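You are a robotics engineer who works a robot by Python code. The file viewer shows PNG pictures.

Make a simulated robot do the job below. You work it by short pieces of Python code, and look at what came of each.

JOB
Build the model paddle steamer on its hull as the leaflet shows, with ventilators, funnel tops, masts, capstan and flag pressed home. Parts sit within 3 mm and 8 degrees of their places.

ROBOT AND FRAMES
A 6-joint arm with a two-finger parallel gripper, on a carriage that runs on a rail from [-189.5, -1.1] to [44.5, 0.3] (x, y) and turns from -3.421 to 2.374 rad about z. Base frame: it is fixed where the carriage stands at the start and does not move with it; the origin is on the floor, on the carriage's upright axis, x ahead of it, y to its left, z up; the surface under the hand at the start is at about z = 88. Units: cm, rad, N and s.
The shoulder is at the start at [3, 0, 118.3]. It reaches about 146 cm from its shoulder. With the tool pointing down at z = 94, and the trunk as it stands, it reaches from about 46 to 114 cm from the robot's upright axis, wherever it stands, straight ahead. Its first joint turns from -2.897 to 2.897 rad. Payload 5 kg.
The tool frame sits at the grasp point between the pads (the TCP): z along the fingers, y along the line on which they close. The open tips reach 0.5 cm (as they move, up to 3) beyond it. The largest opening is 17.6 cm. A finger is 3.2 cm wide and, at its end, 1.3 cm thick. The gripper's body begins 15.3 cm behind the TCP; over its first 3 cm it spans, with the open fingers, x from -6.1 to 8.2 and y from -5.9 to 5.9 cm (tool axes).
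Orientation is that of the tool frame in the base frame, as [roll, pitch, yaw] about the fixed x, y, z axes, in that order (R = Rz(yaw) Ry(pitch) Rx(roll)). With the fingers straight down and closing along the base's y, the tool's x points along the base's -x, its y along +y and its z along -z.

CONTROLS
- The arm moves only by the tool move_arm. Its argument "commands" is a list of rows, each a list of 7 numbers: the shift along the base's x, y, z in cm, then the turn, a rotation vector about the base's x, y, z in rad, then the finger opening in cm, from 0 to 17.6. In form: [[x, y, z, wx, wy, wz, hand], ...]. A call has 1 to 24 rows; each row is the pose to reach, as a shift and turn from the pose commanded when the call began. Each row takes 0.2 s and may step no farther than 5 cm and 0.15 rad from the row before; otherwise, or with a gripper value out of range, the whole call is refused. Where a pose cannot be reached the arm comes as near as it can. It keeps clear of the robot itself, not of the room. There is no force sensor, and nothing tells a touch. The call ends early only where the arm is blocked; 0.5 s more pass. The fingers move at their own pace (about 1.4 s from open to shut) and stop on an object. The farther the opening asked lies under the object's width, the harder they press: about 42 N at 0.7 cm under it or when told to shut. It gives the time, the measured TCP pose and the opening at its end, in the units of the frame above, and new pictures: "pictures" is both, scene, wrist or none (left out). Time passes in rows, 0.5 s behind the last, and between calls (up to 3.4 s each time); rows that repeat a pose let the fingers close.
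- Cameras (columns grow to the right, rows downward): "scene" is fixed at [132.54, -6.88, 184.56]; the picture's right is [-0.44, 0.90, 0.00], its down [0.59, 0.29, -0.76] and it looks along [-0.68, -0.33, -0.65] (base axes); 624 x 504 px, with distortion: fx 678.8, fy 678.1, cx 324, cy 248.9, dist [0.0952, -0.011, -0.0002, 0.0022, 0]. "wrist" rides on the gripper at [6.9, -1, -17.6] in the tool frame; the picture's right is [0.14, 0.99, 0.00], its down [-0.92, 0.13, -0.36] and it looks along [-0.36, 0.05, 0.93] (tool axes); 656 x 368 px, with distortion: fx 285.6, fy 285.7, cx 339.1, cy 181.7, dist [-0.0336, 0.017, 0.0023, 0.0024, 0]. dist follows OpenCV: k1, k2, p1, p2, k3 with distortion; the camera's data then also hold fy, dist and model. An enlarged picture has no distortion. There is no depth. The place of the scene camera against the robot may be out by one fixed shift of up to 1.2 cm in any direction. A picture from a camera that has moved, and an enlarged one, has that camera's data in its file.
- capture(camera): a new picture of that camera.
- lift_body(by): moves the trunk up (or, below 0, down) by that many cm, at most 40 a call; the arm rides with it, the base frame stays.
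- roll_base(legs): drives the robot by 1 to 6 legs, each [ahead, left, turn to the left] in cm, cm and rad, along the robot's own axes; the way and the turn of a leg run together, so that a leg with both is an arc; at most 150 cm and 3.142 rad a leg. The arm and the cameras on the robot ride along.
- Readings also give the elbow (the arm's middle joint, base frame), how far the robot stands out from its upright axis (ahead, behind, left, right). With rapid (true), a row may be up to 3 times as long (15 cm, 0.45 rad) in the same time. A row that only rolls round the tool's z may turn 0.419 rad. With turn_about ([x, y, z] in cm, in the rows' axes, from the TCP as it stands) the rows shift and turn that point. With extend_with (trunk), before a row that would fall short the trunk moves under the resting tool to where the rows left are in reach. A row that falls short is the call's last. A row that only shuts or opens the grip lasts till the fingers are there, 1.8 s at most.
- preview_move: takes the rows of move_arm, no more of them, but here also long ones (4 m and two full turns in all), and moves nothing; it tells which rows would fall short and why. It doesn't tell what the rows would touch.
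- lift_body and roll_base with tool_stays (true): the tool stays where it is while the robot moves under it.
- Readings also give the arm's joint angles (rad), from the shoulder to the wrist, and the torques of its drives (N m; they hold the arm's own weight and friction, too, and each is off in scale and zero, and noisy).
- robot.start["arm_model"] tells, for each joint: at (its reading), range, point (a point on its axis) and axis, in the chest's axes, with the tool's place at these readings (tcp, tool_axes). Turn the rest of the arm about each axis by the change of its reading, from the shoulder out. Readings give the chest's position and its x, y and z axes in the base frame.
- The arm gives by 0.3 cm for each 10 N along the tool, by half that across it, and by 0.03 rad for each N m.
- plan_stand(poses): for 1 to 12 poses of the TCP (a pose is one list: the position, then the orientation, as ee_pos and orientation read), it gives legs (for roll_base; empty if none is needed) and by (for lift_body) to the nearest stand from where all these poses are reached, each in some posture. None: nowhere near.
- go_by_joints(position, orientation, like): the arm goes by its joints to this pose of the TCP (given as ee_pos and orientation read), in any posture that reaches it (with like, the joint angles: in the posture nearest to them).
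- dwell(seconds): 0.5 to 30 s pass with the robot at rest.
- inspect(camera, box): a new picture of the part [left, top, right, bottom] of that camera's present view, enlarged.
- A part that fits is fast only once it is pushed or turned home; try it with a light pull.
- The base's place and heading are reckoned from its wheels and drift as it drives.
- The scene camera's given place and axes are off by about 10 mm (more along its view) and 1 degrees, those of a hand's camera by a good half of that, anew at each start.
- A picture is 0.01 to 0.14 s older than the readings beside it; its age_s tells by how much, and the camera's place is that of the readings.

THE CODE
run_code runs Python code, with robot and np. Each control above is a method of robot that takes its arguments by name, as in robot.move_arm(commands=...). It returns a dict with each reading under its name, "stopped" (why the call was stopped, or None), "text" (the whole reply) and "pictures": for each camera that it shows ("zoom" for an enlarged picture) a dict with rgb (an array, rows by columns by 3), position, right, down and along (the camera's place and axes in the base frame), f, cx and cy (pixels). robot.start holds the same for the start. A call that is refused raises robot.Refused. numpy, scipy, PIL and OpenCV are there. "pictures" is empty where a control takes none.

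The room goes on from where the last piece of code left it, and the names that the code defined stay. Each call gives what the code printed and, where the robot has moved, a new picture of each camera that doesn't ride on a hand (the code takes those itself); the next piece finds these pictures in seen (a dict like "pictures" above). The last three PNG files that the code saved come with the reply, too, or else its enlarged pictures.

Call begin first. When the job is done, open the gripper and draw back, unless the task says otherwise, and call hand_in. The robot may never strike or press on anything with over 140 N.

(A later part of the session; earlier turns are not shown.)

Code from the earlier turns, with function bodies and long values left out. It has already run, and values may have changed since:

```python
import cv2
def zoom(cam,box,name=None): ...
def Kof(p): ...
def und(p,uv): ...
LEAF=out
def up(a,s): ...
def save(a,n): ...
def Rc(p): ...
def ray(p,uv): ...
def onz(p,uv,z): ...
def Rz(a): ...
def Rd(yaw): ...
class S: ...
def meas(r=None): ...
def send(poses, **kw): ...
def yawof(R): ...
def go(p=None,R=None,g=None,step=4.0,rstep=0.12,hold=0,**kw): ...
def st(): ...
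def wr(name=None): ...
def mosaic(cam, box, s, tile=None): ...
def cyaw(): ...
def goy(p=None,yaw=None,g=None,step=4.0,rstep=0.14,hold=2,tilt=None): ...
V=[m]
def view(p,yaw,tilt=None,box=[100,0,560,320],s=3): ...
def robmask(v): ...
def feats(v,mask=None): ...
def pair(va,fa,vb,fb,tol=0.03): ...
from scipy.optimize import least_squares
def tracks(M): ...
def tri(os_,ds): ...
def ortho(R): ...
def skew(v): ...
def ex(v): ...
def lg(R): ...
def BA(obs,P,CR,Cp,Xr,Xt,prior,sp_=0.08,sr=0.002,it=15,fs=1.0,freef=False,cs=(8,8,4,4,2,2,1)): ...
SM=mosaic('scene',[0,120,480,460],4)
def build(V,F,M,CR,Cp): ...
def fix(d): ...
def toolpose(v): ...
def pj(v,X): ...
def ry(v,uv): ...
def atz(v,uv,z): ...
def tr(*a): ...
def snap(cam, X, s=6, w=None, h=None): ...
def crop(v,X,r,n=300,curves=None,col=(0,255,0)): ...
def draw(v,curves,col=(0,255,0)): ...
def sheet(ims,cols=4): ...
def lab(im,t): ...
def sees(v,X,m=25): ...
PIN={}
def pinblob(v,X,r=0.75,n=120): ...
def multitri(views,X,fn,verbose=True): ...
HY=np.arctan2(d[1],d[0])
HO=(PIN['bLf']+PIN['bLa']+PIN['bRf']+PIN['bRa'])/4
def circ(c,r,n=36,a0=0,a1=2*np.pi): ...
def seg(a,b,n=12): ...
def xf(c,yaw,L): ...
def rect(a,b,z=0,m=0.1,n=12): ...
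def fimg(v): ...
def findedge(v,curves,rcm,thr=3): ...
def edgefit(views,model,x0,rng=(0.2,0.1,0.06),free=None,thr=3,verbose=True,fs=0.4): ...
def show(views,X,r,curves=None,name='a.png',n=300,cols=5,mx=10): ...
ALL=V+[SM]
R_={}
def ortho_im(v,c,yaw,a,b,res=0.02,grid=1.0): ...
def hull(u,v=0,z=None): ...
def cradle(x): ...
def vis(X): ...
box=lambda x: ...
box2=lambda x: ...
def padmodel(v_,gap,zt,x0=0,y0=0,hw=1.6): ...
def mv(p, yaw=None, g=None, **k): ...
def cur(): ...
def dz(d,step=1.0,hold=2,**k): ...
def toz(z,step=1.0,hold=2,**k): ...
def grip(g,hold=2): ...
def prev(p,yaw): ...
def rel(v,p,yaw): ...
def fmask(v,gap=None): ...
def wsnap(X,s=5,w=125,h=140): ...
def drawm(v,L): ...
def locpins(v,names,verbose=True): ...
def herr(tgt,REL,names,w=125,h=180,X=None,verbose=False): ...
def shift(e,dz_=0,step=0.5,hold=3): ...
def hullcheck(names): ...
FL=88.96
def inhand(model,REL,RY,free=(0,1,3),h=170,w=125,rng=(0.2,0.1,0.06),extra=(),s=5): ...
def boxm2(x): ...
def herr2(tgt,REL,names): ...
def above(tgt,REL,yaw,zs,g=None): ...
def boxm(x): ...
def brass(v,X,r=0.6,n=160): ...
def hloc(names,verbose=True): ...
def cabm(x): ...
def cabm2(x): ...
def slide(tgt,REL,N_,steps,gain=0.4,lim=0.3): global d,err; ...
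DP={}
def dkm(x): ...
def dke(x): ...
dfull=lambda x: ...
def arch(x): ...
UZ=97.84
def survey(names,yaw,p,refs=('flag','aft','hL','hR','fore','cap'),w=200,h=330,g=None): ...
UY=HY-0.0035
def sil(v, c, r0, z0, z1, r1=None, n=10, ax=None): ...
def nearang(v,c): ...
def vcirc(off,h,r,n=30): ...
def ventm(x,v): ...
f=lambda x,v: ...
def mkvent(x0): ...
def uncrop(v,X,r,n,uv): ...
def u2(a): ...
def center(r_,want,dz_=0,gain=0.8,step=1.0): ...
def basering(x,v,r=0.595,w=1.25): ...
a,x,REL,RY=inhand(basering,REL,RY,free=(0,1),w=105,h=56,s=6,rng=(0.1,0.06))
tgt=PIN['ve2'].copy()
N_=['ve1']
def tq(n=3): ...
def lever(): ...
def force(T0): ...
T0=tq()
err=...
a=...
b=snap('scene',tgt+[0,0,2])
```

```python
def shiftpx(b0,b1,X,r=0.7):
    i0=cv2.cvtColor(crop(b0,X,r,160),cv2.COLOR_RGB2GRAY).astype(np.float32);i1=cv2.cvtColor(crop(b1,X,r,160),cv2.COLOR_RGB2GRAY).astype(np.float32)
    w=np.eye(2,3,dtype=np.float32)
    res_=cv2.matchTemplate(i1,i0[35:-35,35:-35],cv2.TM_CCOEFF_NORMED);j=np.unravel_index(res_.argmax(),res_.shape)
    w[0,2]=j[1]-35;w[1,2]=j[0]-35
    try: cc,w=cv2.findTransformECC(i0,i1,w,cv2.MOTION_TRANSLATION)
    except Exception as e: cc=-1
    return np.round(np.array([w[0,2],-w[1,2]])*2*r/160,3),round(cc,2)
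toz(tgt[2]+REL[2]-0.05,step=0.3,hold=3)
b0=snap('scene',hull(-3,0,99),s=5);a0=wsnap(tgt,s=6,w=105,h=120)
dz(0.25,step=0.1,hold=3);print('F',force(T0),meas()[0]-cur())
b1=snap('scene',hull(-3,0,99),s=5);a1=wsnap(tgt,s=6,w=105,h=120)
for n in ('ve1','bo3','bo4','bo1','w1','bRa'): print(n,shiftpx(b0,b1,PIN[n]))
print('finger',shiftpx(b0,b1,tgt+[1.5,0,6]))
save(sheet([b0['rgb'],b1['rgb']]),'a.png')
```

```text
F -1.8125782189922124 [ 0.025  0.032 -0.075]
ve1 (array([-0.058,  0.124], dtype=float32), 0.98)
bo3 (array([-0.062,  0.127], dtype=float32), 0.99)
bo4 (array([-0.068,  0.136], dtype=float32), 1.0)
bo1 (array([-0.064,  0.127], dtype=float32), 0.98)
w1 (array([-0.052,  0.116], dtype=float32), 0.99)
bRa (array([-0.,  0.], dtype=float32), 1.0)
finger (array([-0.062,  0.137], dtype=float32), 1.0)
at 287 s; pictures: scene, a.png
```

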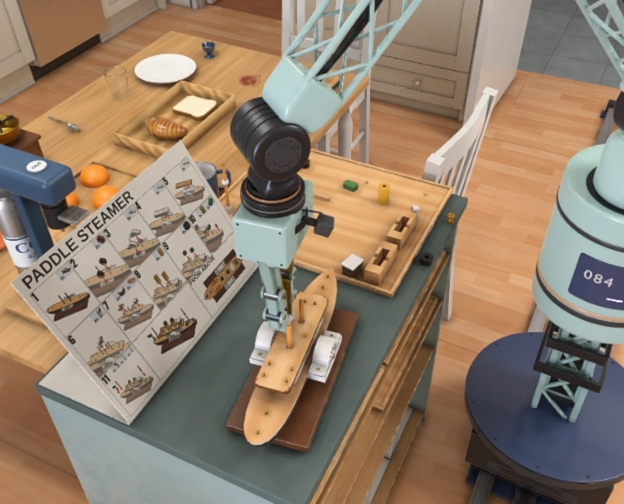

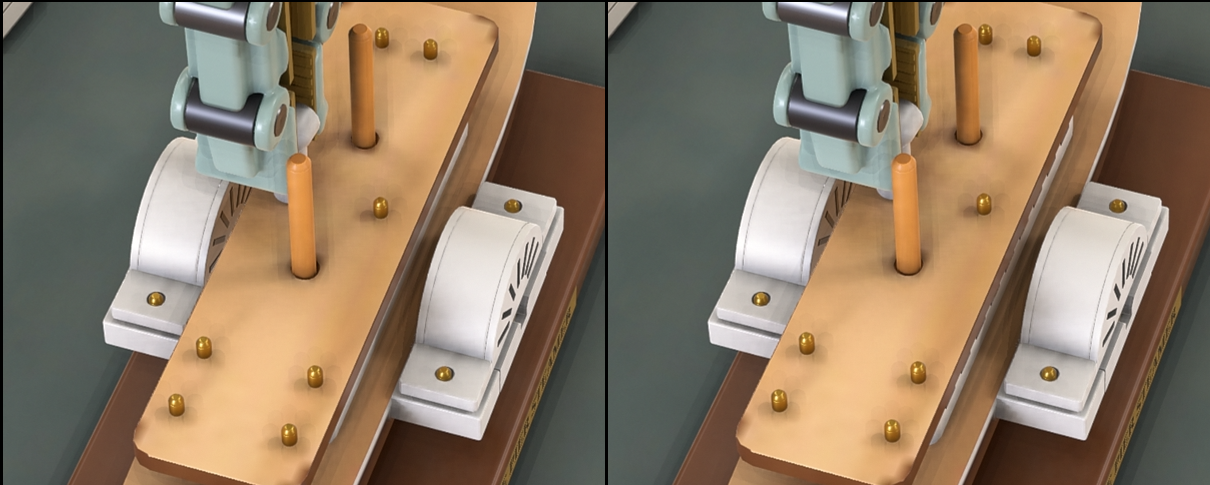

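```python
dz(-0.3,step=0.1,hold=2);grip(2.3);toz(106,step=1);toz(112,step=3)
b=snap('scene',hull(0,0,99),s=5);im0=b['rgb']
x0=[17.775-0.885*np.cos(-1.028),-41.448-0.885*np.sin(-1.028),FL,-1.028,0.885]
v2=np.array(x0);print(v2)
psi=v2[3]+np.pi/2+np.pi-2*np.pi
gp=v2[:3]+0.15*u2(v2[3])-1.05*u2(v2[3]+np.pi/2);print(psi,gp)
print(prev([gp[0],gp[1],93.4],psi))
mv([gp[0]+6,gp[1]-5,112],psi,g=2.0)
mv([gp[0],gp[1],106]);toz(97,step=2.5,hold=3);st()
a=wsnap(v2[:3]+[0,0,2],s=6,w=105,h=110)
vent=mkvent(v2);x=edgefit([a],vent,v2,free=[0,1,3]);r_=rel(a,x[:3],x[3]);print(r_)
def footprint(z,gap,v):
    tp,tR=toolpose(v);L=[]
    for s in(1,-1):
        q=np.array([[1.6,s*gap/2,0],[1.6,s*(gap/2+1.3),0],[-1.6,s*(gap/2+1.3),0],[-1.6,s*gap/2,0],[1.6,s*gap/2,0]])@tR.T+tp;q[:,2]=z;L.append(q)
    return L
print(footprint(92.05,2.0,a))
save(sheet([im0,drawm(a,vent(x,a)+footprint(92.05,2.0,a))]),'a.png')
```

```text
gap 2.28
[ 17.318 -40.69   88.96   -1.028   0.885]
-2.5987963267948966 [ 16.496 -41.361  88.96 ]
every row is in reach
cmd [ 16.446 -41.428  97.047] yaw -2.599 err [ 0.074  0.048 -0.077] rot [-0.001  0.001 -0.001] gap 1.97 tq [-5.11, -44.82, 2.03, -5.37, 0.19, 0.31, 0.45] q [1.255, 0.421, 0.0, 2.541, -0.009, 0.18, 1.353] chest [0.01, -0.01, 118.38]
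[ 17.31  -40.74   88.96   -1.063   0.885] n 32 med 0.31
(array([ 1.02 , -0.13 ,  8.024]), np.float64(1.536437457529539))
[array([[ 18.395, -41.402,  92.05 ],
       [ 19.065, -42.516,  92.05 ],
       [ 16.324, -44.166,  92.05 ],
       [ 15.653, -43.053,  92.05 ],
       [ 18.395, -41.402,  92.05 ]]), array([[ 17.363, -39.688,  92.05 ],
       [ 16.692, -38.575,  92.05 ],
       [ 13.951, -40.226,  92.05 ],
       [ 14.622, -41.339,  92.05 ],
       [ 17.363, -39.688,  92.05 ]])]
at 297 s; pictures: scene, a.png
```

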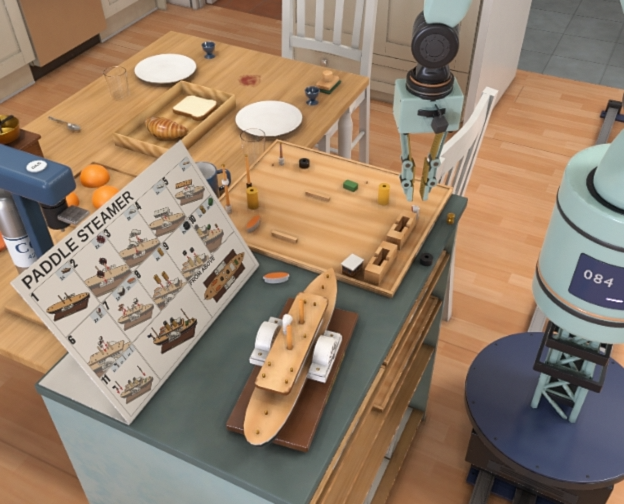

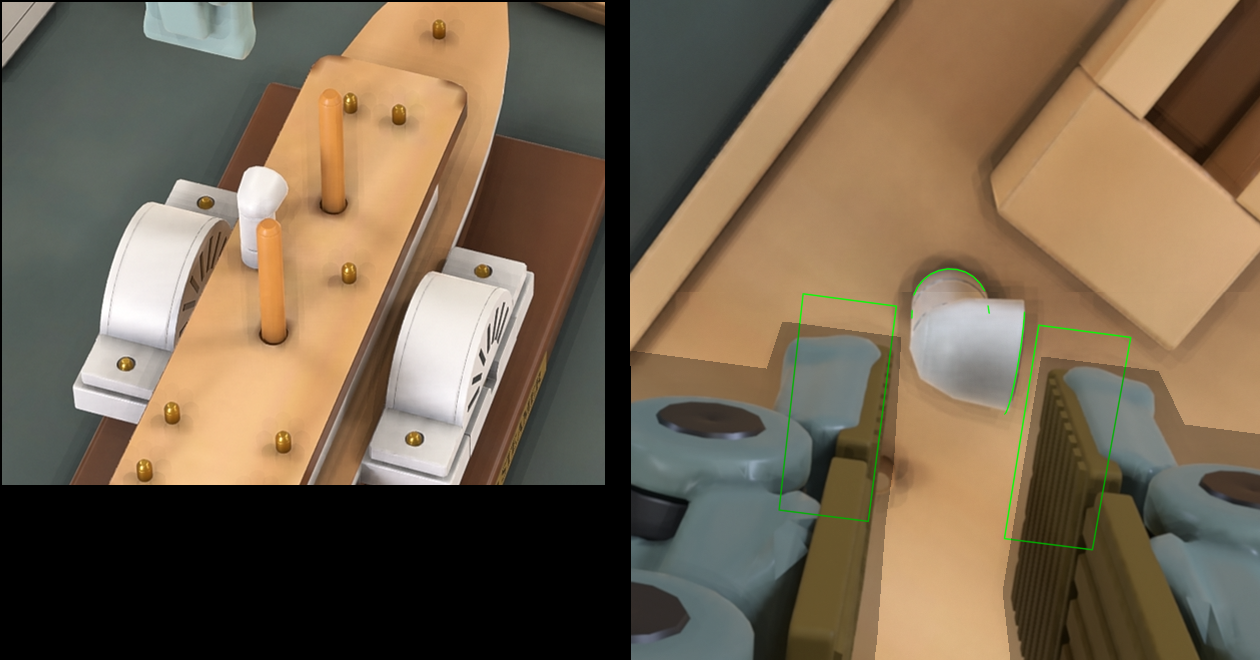

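```python
center(r_[0],(1.05,-0.15),95.1-cur()[2]);st()
a=wsnap(v2[:3]+[0,0,2],s=6,w=105,h=110);x=edgefit([a],vent,v2,free=[0,1]);r_=rel(a,x[:3],x[3]);print(r_)
im0=drawm(a,vent(x,a)+footprint(92.05,2.0,a))
center(r_[0],(1.05,-0.15),93.36-cur()[2],gain=0.6,step=0.5);st()
a=wsnap(v2[:3]+[0,0,2],s=6,w=105,h=110);x=edgefit([a],vent,v2,free=[0,1]);r_=rel(a,x[:3],x[3]);print(r_)
save(sheet([im0,drawm(a,vent(x,a))]),'a.png')
```

```text
cmd [ 16.434 -41.454  95.147] yaw -2.599 err [0.106 0.034 0.073] rot [-0.001  0.001 -0.001] gap 1.97 tq [-4.21, -45.45, 2.09, -5.23, 0.17, 0.43, 0.46] q [1.255, 0.461, 0.0, 2.55, -0.012, 0.129, 1.356] chest [0.01, -0.02, 118.38]
[ 17.3   -40.736  88.96   -1.028   0.885] n 33 med 0.58
(array([ 1.026, -0.168,  6.199]), np.float64(1.5715926535897928))
cmd [ 16.416 -41.453  93.407] yaw -2.599 err [0.114 0.043 0.063] rot [-0.001  0.001 -0.001] gap 1.97 tq [-6.5, -47.82, 2.56, -3.95, 0.09, 0.35, 0.35] q [1.255, 0.499, 0.0, 2.559, -0.019, 0.084, 1.363] chest [0.01, -0.02, 118.38]
[ 17.292 -40.746  88.96   -1.028   0.885] n 25 med 0.18
(array([ 1.021, -0.15 ,  4.454]), np.float64(1.5715926535897928))
at 299 s; pictures: scene, a.png
```

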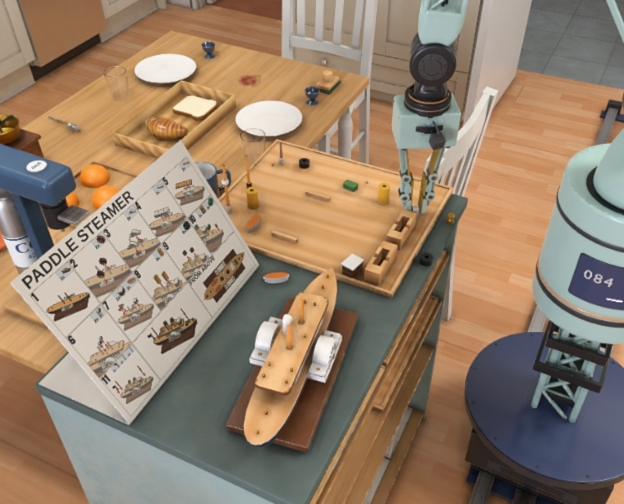

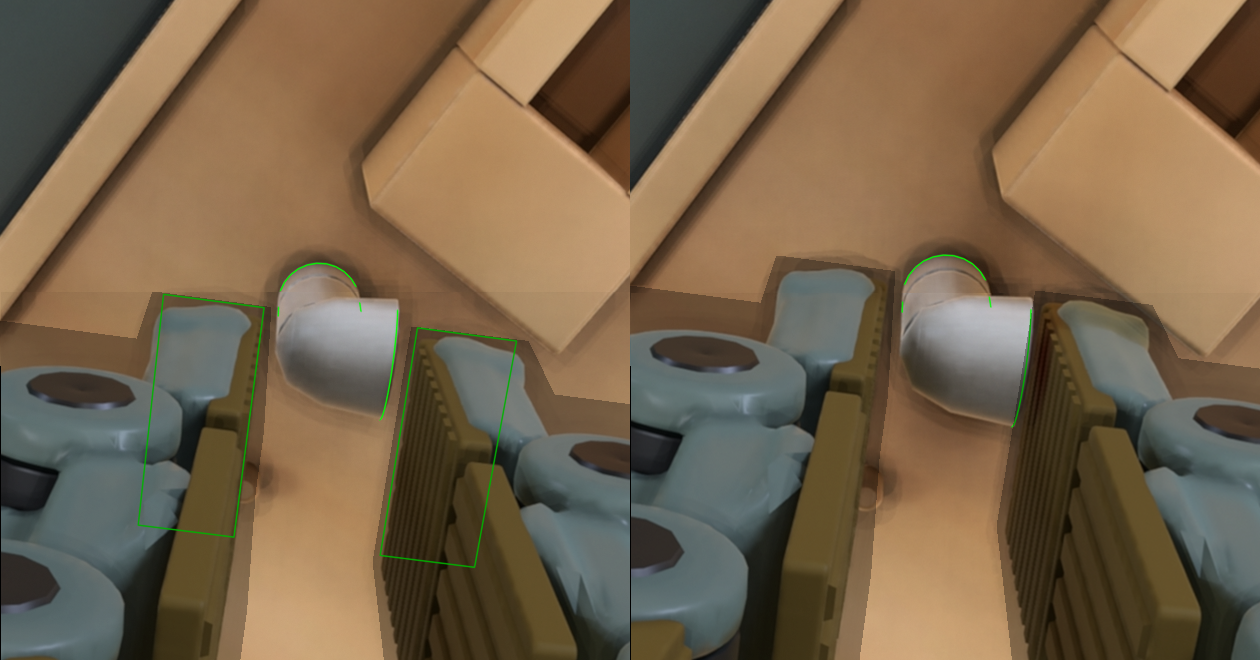

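```python
grip(1.65);grip(0.7,hold=3)
a=wsnap(v2[:3]+[0,0,2],s=6,w=105,h=110);x=edgefit([a],lambda x,v:basering(x,v,w=1.0),v2[:4],free=[0,1]);REL,RY=rel(a,x[:3],x[3]);print(REL,RY)
toz(94.8,step=0.3);st();toz(104,step=2.5)
RY=np.pi/2
a,x,REL,RY=inhand(lambda x,v:basering(x,v,w=1.0),REL,RY,free=(0,1),w=105,h=56,s=6,rng=(0.1,0.06))
im0=crop(a,x[:3]+[0,0,1],1.6,500,basering(x,a))
mv([30,-50,112],-1.5)
tgt=PIN['ve1'].copy();tgt[2]=UZ
above(tgt,REL,UY-RY+2*np.pi,6.0);st()
a=wsnap(tgt,s=4,w=260,h=200)
b=snap('scene',tgt+[0,0,6])
save(sheet([im0,crop(b,tgt+[0,0,6],4,500)]),'a.png');save(a['rgb'],'b.png')
```

```text
gap 1.7
gap 1.48
[ 17.288 -40.744  88.96   -1.028] n 25 med 0.13
[ 1.018 -0.154  4.454] 1.5715926535897928
cmd [ 16.416 -41.453  94.847] yaw -2.599 err [0.174 0.043 0.073] rot [-0.001  0.001 -0.001] gap 1.48 tq [-4.71, -46.3, 2.15, -3.45, 0.07, 0.35, 0.17] q [1.255, 0.469, 0.0, 2.552, -0.012, 0.122, 1.358] chest [0.01, -0.03, 118.38]
[ 17.263 -40.683  99.51   -1.027] n 26 med 0.13
inhand (array([ 1.024, -0.149,  4.454]), np.float64(1.5707963267948966)) gap 1.48
cmd [ 64.931 -42.193 108.341] yaw 1.716 err [0.069 0.033 0.079] rot [ 0.001  0.001 -0.   ] gap 1.48 tq [-6.15, -63.71, 1.67, -18.11, 0.07, 0.47, 0.25] q [0.597, 0.557, 0.0, 1.784, 0.002, 0.803, -2.313] chest [0.01, -0.03, 118.38]
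at 313 s; pictures: scene, a.png, b.png
```

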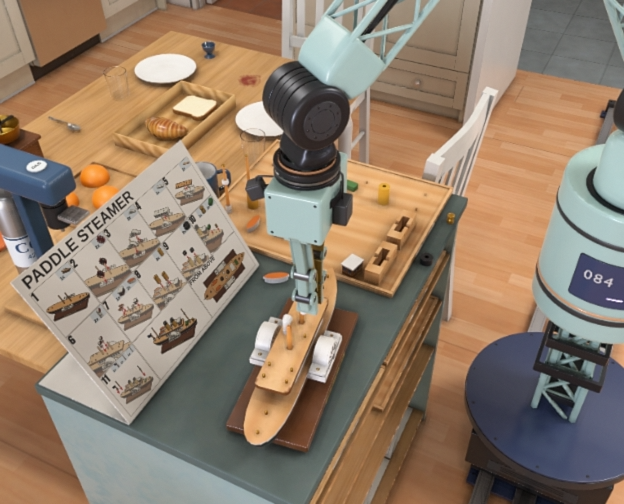

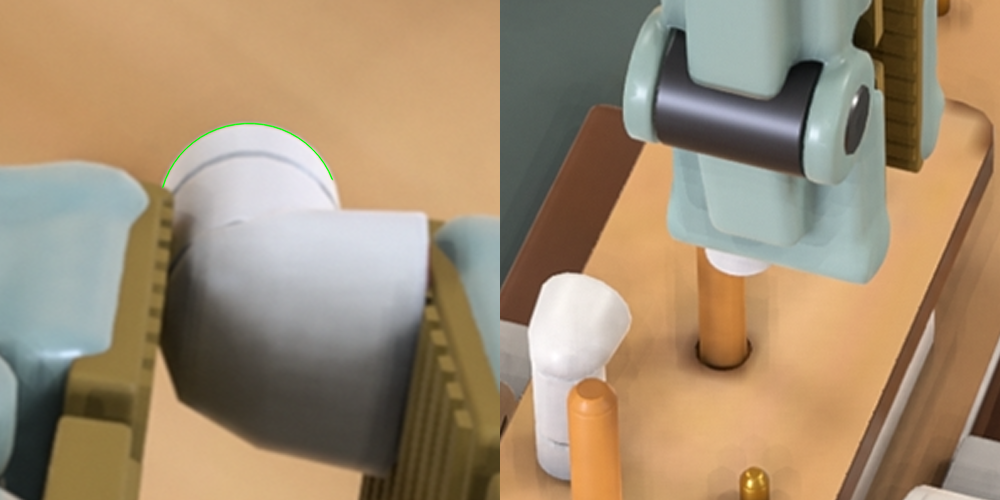

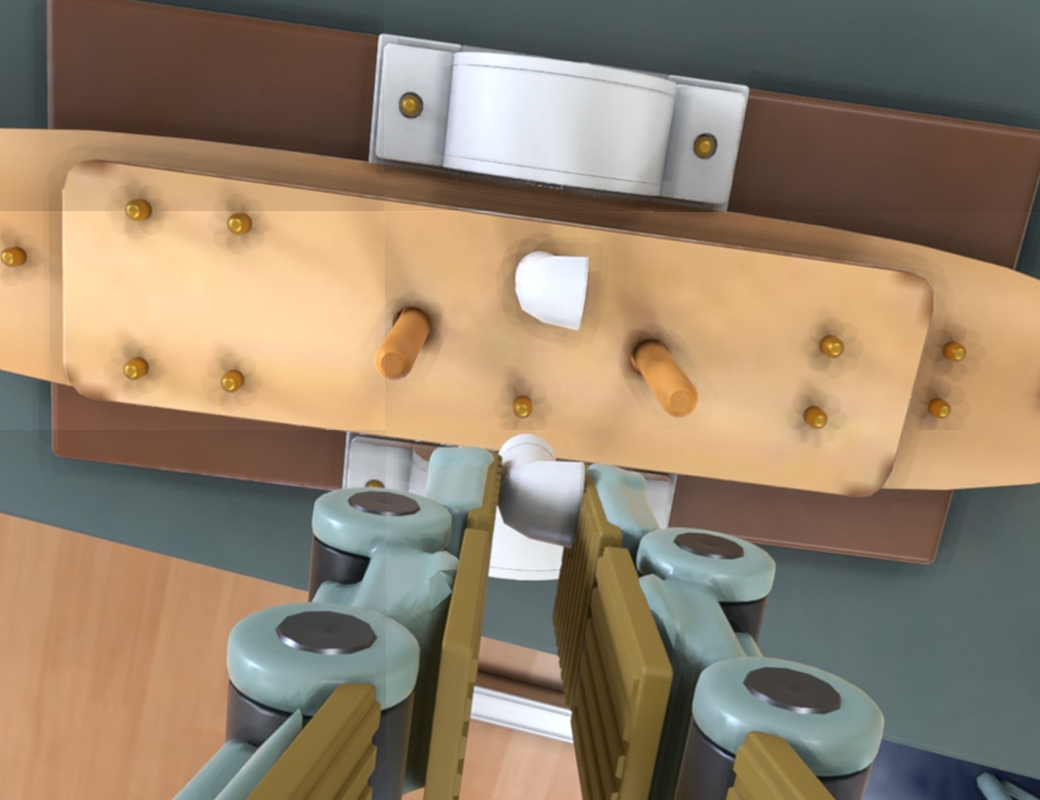

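```python
def regdeck(a,names,refs):
    global UY
    def mm(ns): return {n:locpins(a,[n],False)+PIN[n] for n in ns if sees(a,PIN[n],12) and np.ndim(locpins(a,[n],False))}
    Rf=mm(refs);d=np.mean([Rf[n]-PIN[n] for n in Rf],0);Mx=mm(names)
    f=lambda x:np.concatenate([(np.r_[x[:2],0]+Rz(x[2])@DP[n]-Mx[n]+d)[:2] for n in Mx])
    r=least_squares(f,[*HO[:2],UY]);print('deck',r.x[:2]-HO[:2],r.x[2]-HY,'res',np.abs(r.fun).max().round(3),list(Mx),list(Rf),d)
    UY=r.x[2]
    for n in DP: PIN[n][:2]=(np.r_[r.x[:2],0]+Rz(UY)@DP[n])[:2]
regdeck(a,['bo1','bo2','bo3','bo4','w1','w2','ve1'],['aft','hL','hR'])
tgt=PIN['ve1'].copy();tgt[2]=UZ
N_=['bo4','w2']
err,d=herr2(tgt,REL,['ve1']+N_)
shift(err*0.7,-4.8,step=1)
err,d=herr2(tgt,REL,N_)
shift(err*0.5,-0.35,step=0.2);err,d=herr2(tgt,REL,N_);T0=tq()
for s_ in (0.35,0.25,0.25):
    shift(err*0.4,-s_,step=0.15);err,d=herr2(tgt,REL,N_);F_=force(T0);print('F %.1f'%F_,'cmd h %.2f'%(cur()[2]-REL[2]-tgt[2]))
    if F_>6: break
a,x,_,_=inhand(lambda x,v:basering(x,v,w=1.0),REL,RY,free=(0,1),w=105,h=56,s=6,rng=(0.1,0.06))
b=snap('scene',tgt+[0,0,2])
save(sheet([a['rgb'],crop(b,tgt+[0,0,1],3,700)]),'a.png')
```

```text
deck [0.066 0.048] -3.162417086866043e-06 res 0.032 ['bo1', 'bo2', 'bo3', 'bo4', 'w1', 'w2', 've1'] ['hL', 'hR'] [-0.096 -0.006  0.   ]
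   ve1 [-0.083 -0.04 ]   bo4 [-0.092 -0.01 ]   w2 [-0.115 -0.018] err [-0.008 -0.041  6.062] dyaw -0.0003 z-cmd 0.126 gap 1.48 tq -63.71 [-18.11, 0.07, 0.47, 0.25]
   bo4 [-0.109  0.054]   w2 [-0.092  0.054] err [-0.002 -0.068  1.222] dyaw -0.0003 z-cmd 0.046 gap 1.48 tq -68.01 [-16.4, -0.02, 0.54, 0.23]
   bo4 [-0.105  0.01 ]   w2 [-0.133  0.009] err [-0.012 -0.017  0.842] dyaw -0.0003 z-cmd -0.014 gap 1.48 tq -66.43 [-15.6, 0.31, 0.72, 0.07]
   bo4 [-0.013 -0.005]   w2 [-0.019 -0.016] err [-0.028  0.002  0.482] dyaw -0.0003 z-cmd -0.034 gap 1.48 tq -66.24 [-15.6, -0.02, 0.66, 0.24]
F 0.1 cmd h 0.50
   bo4 [-0.051  0.011]   w2 [-0.03   0.004] err [-0.048  0.064  0.217] dyaw -0.0003 z-cmd -0.064 gap 1.48 tq -65.48 [-15.35, 0.42, 0.82, 0.37]
F 0.2 cmd h 0.25
   bo4 [-0.08  0.04]   w2 [-0.101  0.017] err [-0.008  0.02   0.007] dyaw -0.0003 z-cmd 0.016 gap 1.48 tq -67.01 [-15.97, 0.23, 0.63, 0.2]
F -1.8 cmd h 0.00
[ 65.292 -43.014  97.847   3.286] n 25 med 0.12
inhand (array([ 1.019, -0.154,  4.454]), np.float64(1.5707963267948966)) gap 1.48
at 323 s; pictures: scene, a.png
```

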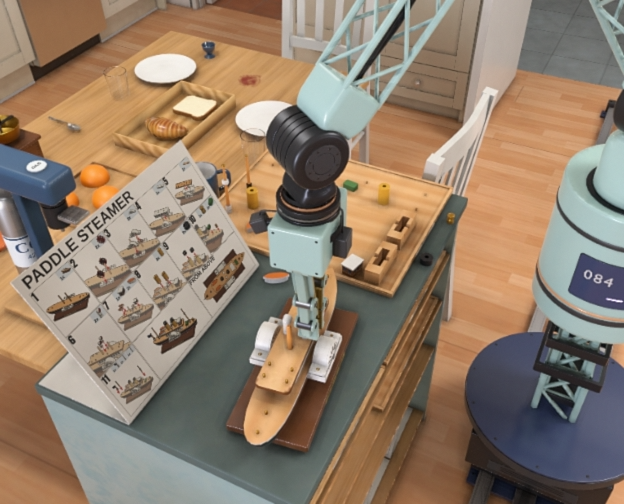

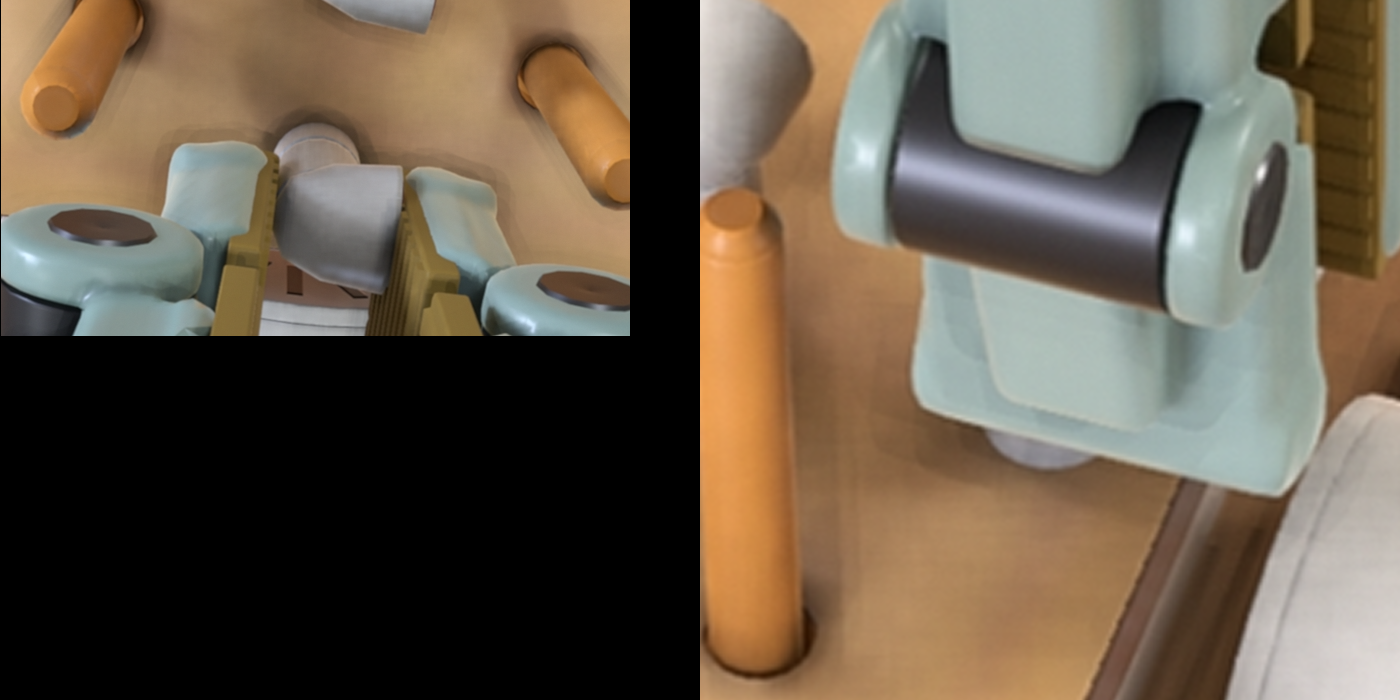

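```python
def press(T0,n=5,ds=0.18,fmax=22,chk=None):
    for i in range(n):
        dz(-ds,hold=2);F_=force(T0)
        print('F %.1f'%F_,'cmd h %.2f'%(cur()[2]-REL[2]-tgt[2]),'meas h %.2f'%(meas()[0][2]-REL[2]-tgt[2]),meas()[0]-cur(),lg(meas()[1]@S.R.T),S.last['finger_gap'])
        if chk: chk()
        if F_>fmax: break
press(T0)
inhand(lambda x,v:basering(x,v,w=1.0),REL,RY,free=(0,1),w=105,h=56,s=6,rng=(0.1,0.06))
toz(tgt[2]+REL[2]-0.05,step=0.3,hold=3)
b0=snap('scene',hull(-3,0,99),s=5)
dz(0.25,step=0.1,hold=3);print('F',force(T0),meas()[0]-cur())
b1=snap('scene',hull(-3,0,99),s=5)
for n in ('bo3','bo4','bo1','bRa'): print(n,shiftpx(b0,b1,PIN[n]))
print('finger',shiftpx(b0,b1,tgt+[1.5,1,6]))
dz(-0.3,step=0.1,hold=2);grip(2.3);toz(106,step=1);toz(112,step=3)
b=snap('scene',hull(0,0,99),s=5);a=wsnap(hull(0,0,99),s=4,w=260,h=150)
regdeck(a,['bo1','bo2','bo3','bo4','w1','w2'],['aft','hL','hR'])
save(sheet([b['rgb'],a['rgb']],1),'a.png')
```

```text
F 1.6 cmd h -0.18 meas h 0.01 [-0.052  0.093  0.186] [ 0.001  0.001 -0.   ] 1.48
F 6.3 cmd h -0.36 meas h 0.01 [-0.052  0.093  0.366] [ 0.001  0.001 -0.   ] 1.48
F 12.2 cmd h -0.54 meas h 0.01 [-0.052  0.093  0.546] [ 0.001  0.001 -0.   ] 1.48
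F 16.2 cmd h -0.72 meas h -0.00 [-0.052  0.093  0.716] [-0.002 -0.001 -0.002] 1.48
F 19.5 cmd h -0.90 meas h -0.00 [-0.042  0.083  0.896] [-0.002 -0.001 -0.002] 1.48
[ 65.281 -42.979  97.838   3.284] n 25 med 0.16
inhand (array([ 1.002, -0.156,  4.454]), np.float64(1.5707963267948966)) gap 1.48
F -1.4539438462987262 [-0.012  0.003 -0.054]
bo3 (array([0.007, 0.127], dtype=float32), 1.0)
bo4 (array([0.004, 0.116], dtype=float32), 0.96)
bo1 (array([0.009, 0.128], dtype=float32), 1.0)
bRa (array([-0., -0.], dtype=float32), 1.0)
finger (array([0.007, 0.13 ], dtype=float32), 1.0)
gap 2.3
deck [-0.014  0.011] -0.001409049222701686 res 0.012 ['bo1', 'bo2', 'bo3', 'bo4', 'w1', 'w2'] ['aft', 'hL', 'hR'] [ 0.036 -0.052  0.   ]
at 340 s; pictures: scene, a.png
```

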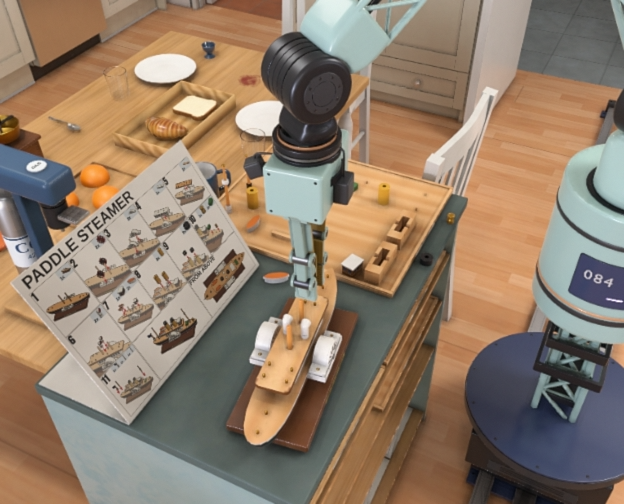

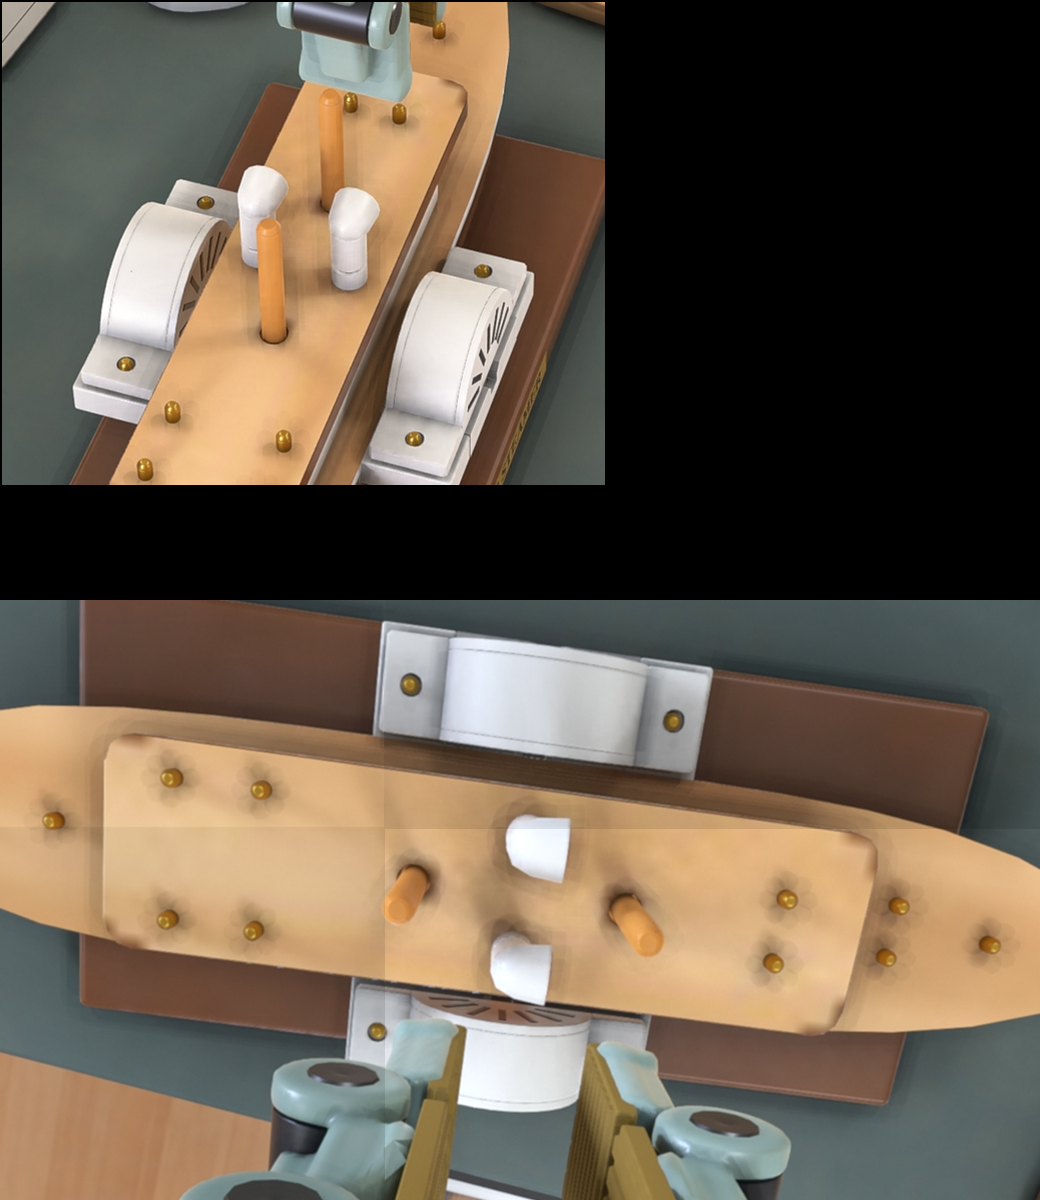

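```python
def face(v,c,yaw,off,hw,z0,z1,res=0.012):
    n=u2(yaw);t=u2(yaw+np.pi/2)
    xs=np.arange(-hw,hw,res);zs=np.arange(z1,z0,-res);Xg,Zg=np.meshgrid(xs,zs)
    W_=np.array([c[0],c[1],0])+off*n+Xg.ravel()[:,None]*t+Zg.ravel()[:,None]*[0,0,1]
    u=pj(v,W_).astype(np.float32).reshape(*Xg.shape,2)
    return cv2.remap(v['rgb'],u[...,0],u[...,1],cv2.INTER_CUBIC)
w_=R_['wh']
mv([40,-59,110],1.35,g=10,hold=3);st()
a1=wsnap(w_[:3]-[0,0,1],s=6,w=105,h=58)
b=snap('scene',w_[:3]-[0,0,1])
mv([38,-62,104],1.35,hold=3)
a2=wsnap(w_[:3]-[0,0,1],s=6,w=105,h=58)
br=lambda im:np.clip(im.astype(float)*1.7,0,255).astype(np.uint8)
save(sheet([br(face(a2,w_,w_[3],1.4,2.2,88.8,91.8)),br(face(b,w_,w_[3]+np.pi,1.4,2.2,88.8,91.8)),br(face(V[17],w_,w_[3]-np.pi/2,1.8,2.2,88.8,91.8)),br(face(b,w_,w_[3]+np.pi/2,1.8,2.2,88.8,91.8)),crop(a2,w_[:3]-[0,0,1],3,366),crop(b,w_[:3]-[0,0,1],3,366),up(LEAF[550:640,1015:1105],4),up(LEAF[1140:1230,860:950],4)],4),'a.png')
B1,_=tr((V[9],(1039,350)),(SM,np.array([709,285])/0.7));B2,_=tr((V[0],(592,290)),(SM,np.array([773,436])/0.7));print(B1,B2)
i1=show(ALL,B1,3.2,None,None,mx=5);i2=show(ALL,B2,3.2,None,None,mx=10)
save(sheet([i1,i2[:300],i2[300:]],1),'b.png')
```

```text
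cmd [ 39.95  -59.067 110.047] yaw 1.350 err [-0.1    0.067 -0.047] rot [-0.002 -0.002  0.005] gap 9.96 tq [-7.37, -59.07, 1.63, -16.8, 0.28, 0.47, 0.3] q [1.012, 0.475, 0.0, 1.901, 0.002, 0.764, -2.367] chest [-0.0, 0.02, 118.15]
[ 35.782 -71.259  90.478] [ 47.302 -59.167  89.391]
at 343 s; pictures: scene, a.png, b.png
```

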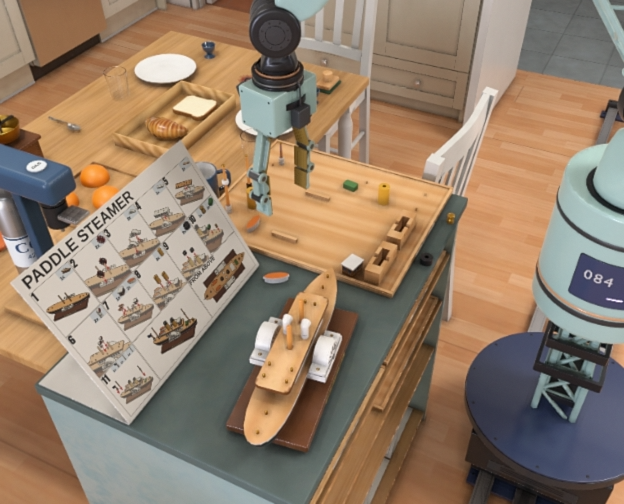

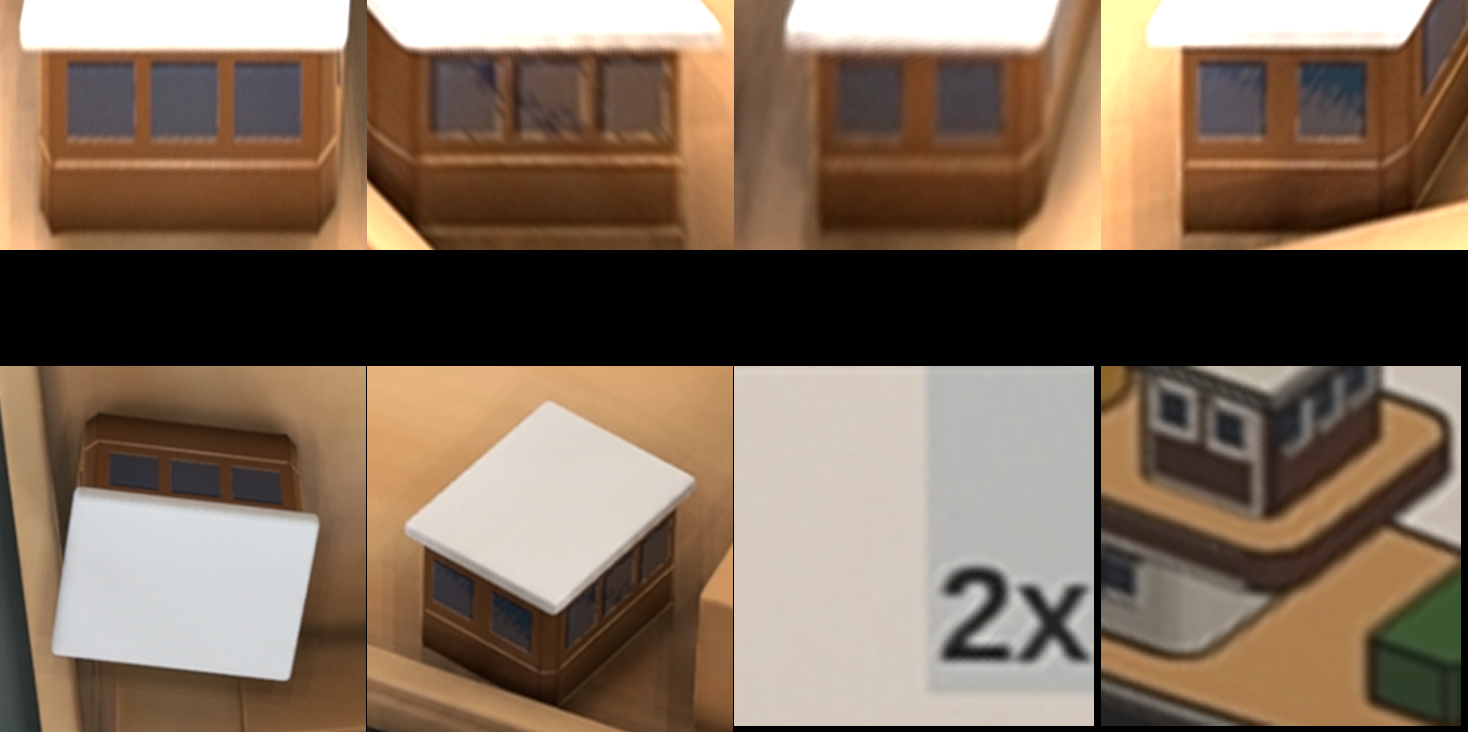

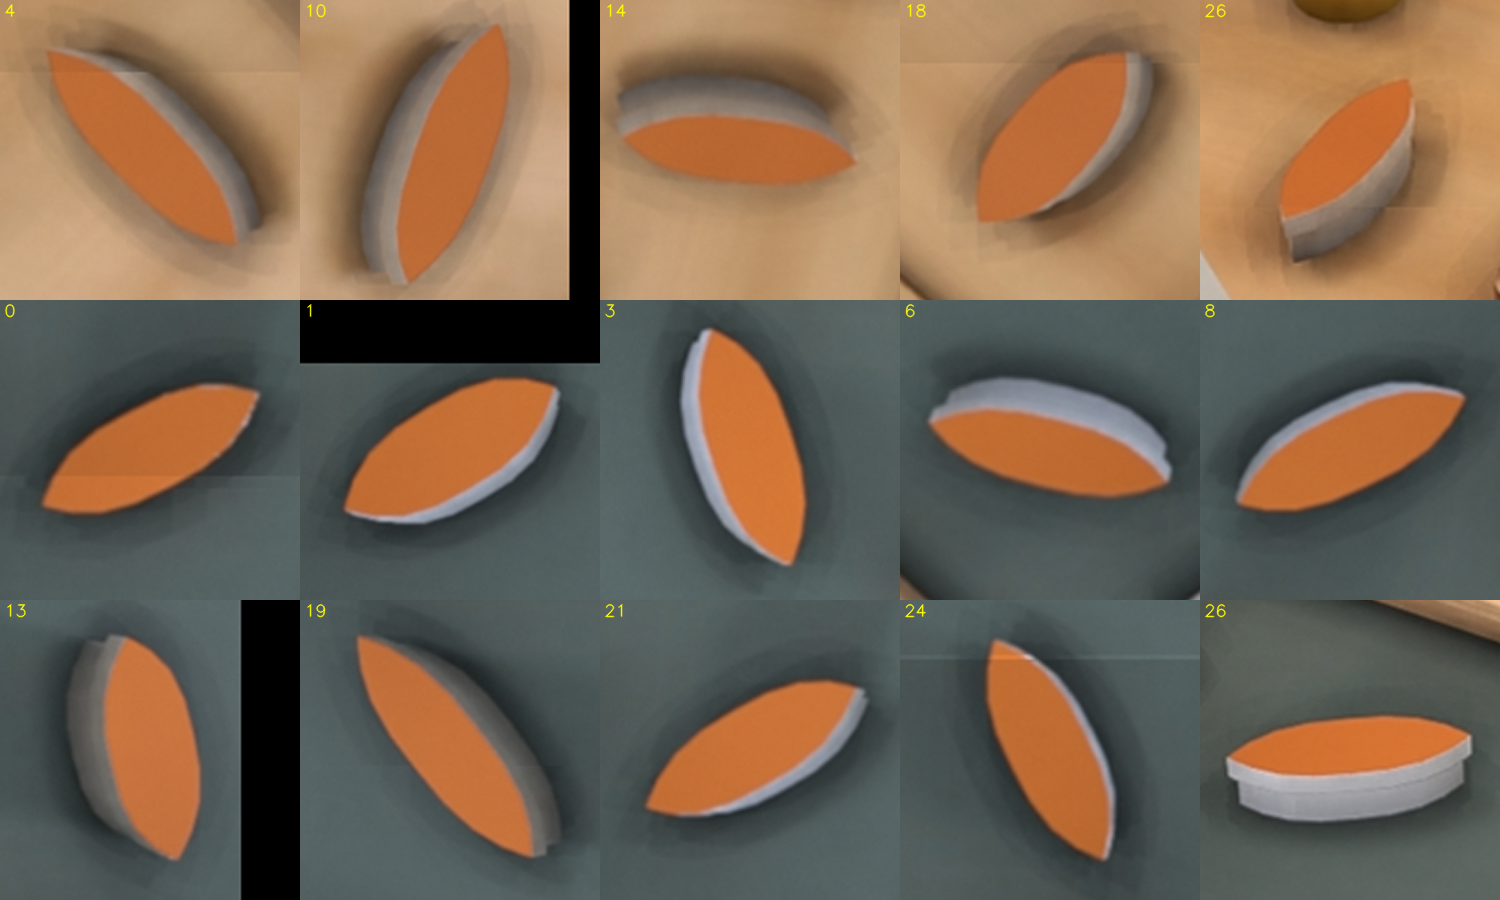

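```python
def roof(x,v):
    # only the true top edges seen as outlines or creases
    return xf(x[:3],x[3],rect(1.56,1.96,m=0.3))
mv([38,-58,110],1.35)
c=np.r_[w_[:2],91.6,w_[3]]
mv([c[0],c[1],110],c[3],g=4.7);toz(97.5,step=2.5,hold=3);st()
a=wsnap(c[:3],s=6,w=105,h=110);x=edgefit([a],roof,c,free=[0,1,3]);r_=rel(a,x[:3],x[3]);print(r_)
b=snap('scene',c[:3]+[0,0,3],s=5)
save(sheet([drawm(a,roof(x,a)+footprint(91.6,4.7,a)),b['rgb']]),'a.png')
```

```text
cmd [ 38.888 -46.249  97.547] yaw -1.790 err [0.102 0.129 0.093] rot [-0.002 -0.002  0.002] gap 4.65 tq [-6.06, -56.61, 2.9, -9.23, 0.23, 0.35, 0.22] q [0.909, 0.52, 0.0, 2.224, -0.003, 0.396, 0.883] chest [-0.0, 0.03, 118.15]
[ 38.938 -46.118  91.6    -1.789] n 51 med 0.19
(array([ 0.032, -0.048,  5.97 ]), np.float64(-0.0013279911032153535))
at 352 s; pictures: scene, a.png
```

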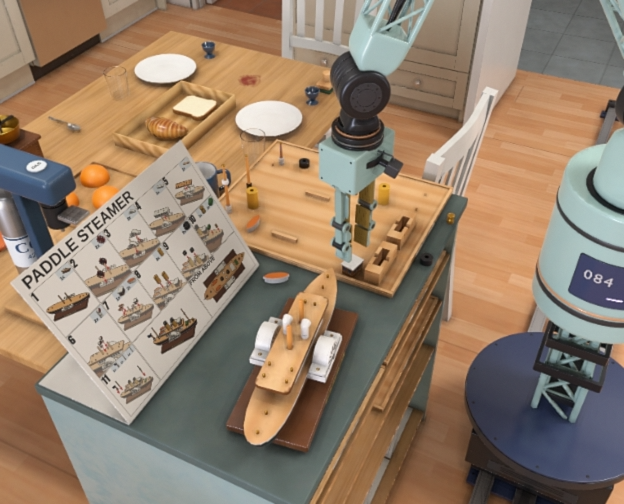

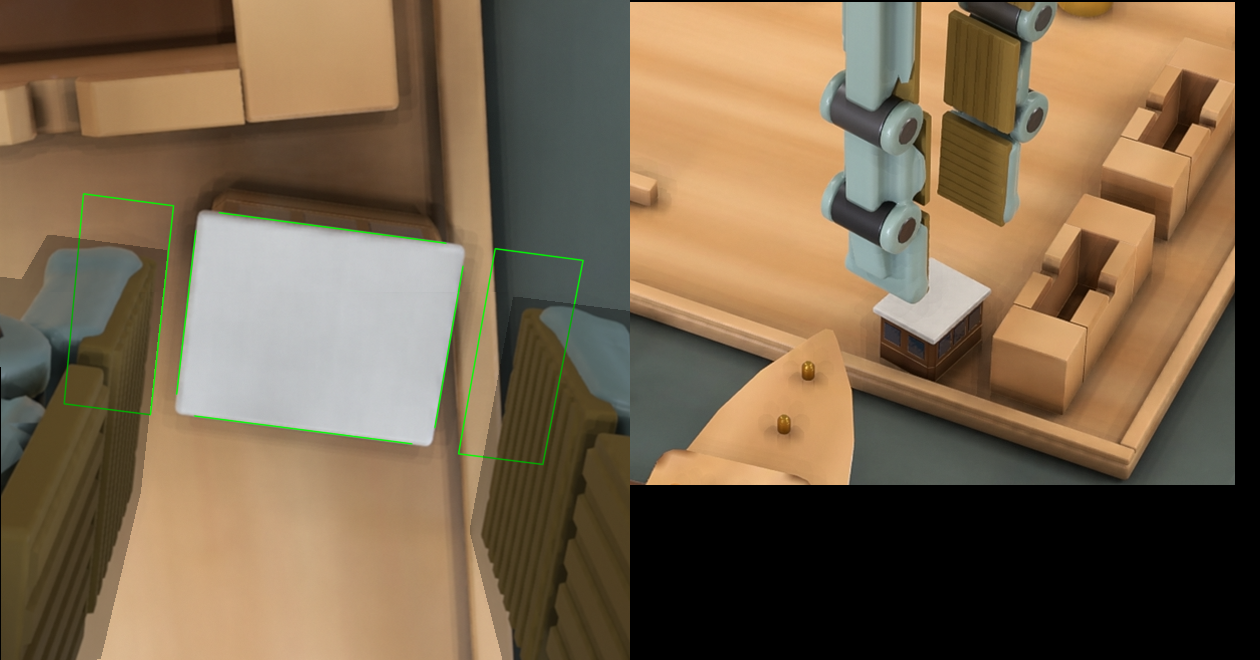

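```python
center(r_[0],(0.03,-0.01),93.25-cur()[2]);st()
a=wsnap(c[:3],s=6,w=105,h=110);x=edgefit([a],roof,c,free=[0,1,3]);print(rel(a,x[:3],x[3]))
grip(4.25);grip(3.4,hold=3)
def roof2(x,v): return xf(x[:3],x[3],[seg([s*1.56,-1.6,0],[s*1.56,1.6,0],20) for s in(1,-1)])
a=wsnap(c[:3],s=6,w=105,h=110);x=edgefit([a],roof2,x,free=[0,1,3]);REL,RY=rel(a,x[:3],x[3]);print(REL,RY)
REL[1]=-0.01
toz(96,step=0.7);toz(111,step=2.5)
a,x,REL,RY=inhand(roof2,REL,RY,free=(0,1,3),w=105,h=110,s=6,rng=(0.1,0.06));REL[1]=-0.01
b=snap('scene',x[:3]-[0,0,1])
save(sheet([drawm(a,roof(x,a)),draw(b,roof(x,b))]),'a.png')
```

```text
cmd [ 38.858 -46.24   93.297] yaw -1.790 err [0.042 0.03  0.123] rot [-0.002 -0.002  0.002] gap 4.65 tq [-4.62, -58.43, 0.88, -8.66, 0.08, 0.83, 0.37] q [0.908, 0.586, 0.0, 2.241, -0.003, 0.312, 0.885] chest [-0.0, 0.03, 118.15]
[ 38.965 -46.229  91.6    -1.788] n 41 med 0.3
(array([-0.021,  0.062,  1.735]), np.float64(-0.0005245813881069594))
gap 4.27
gap 3.87
[ 38.963 -46.235  91.6    -1.797] n 42 med 1.0
[-0.028  0.062  1.74 ] -0.009125835607445065
[ 38.924 -46.163 109.325  -1.788] n 43 med 0.39
inhand (array([-0.01, -0.01,  1.74]), np.float64(0.0017742310680581852)) gap 3.87
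at 359 s; pictures: scene, a.png
```

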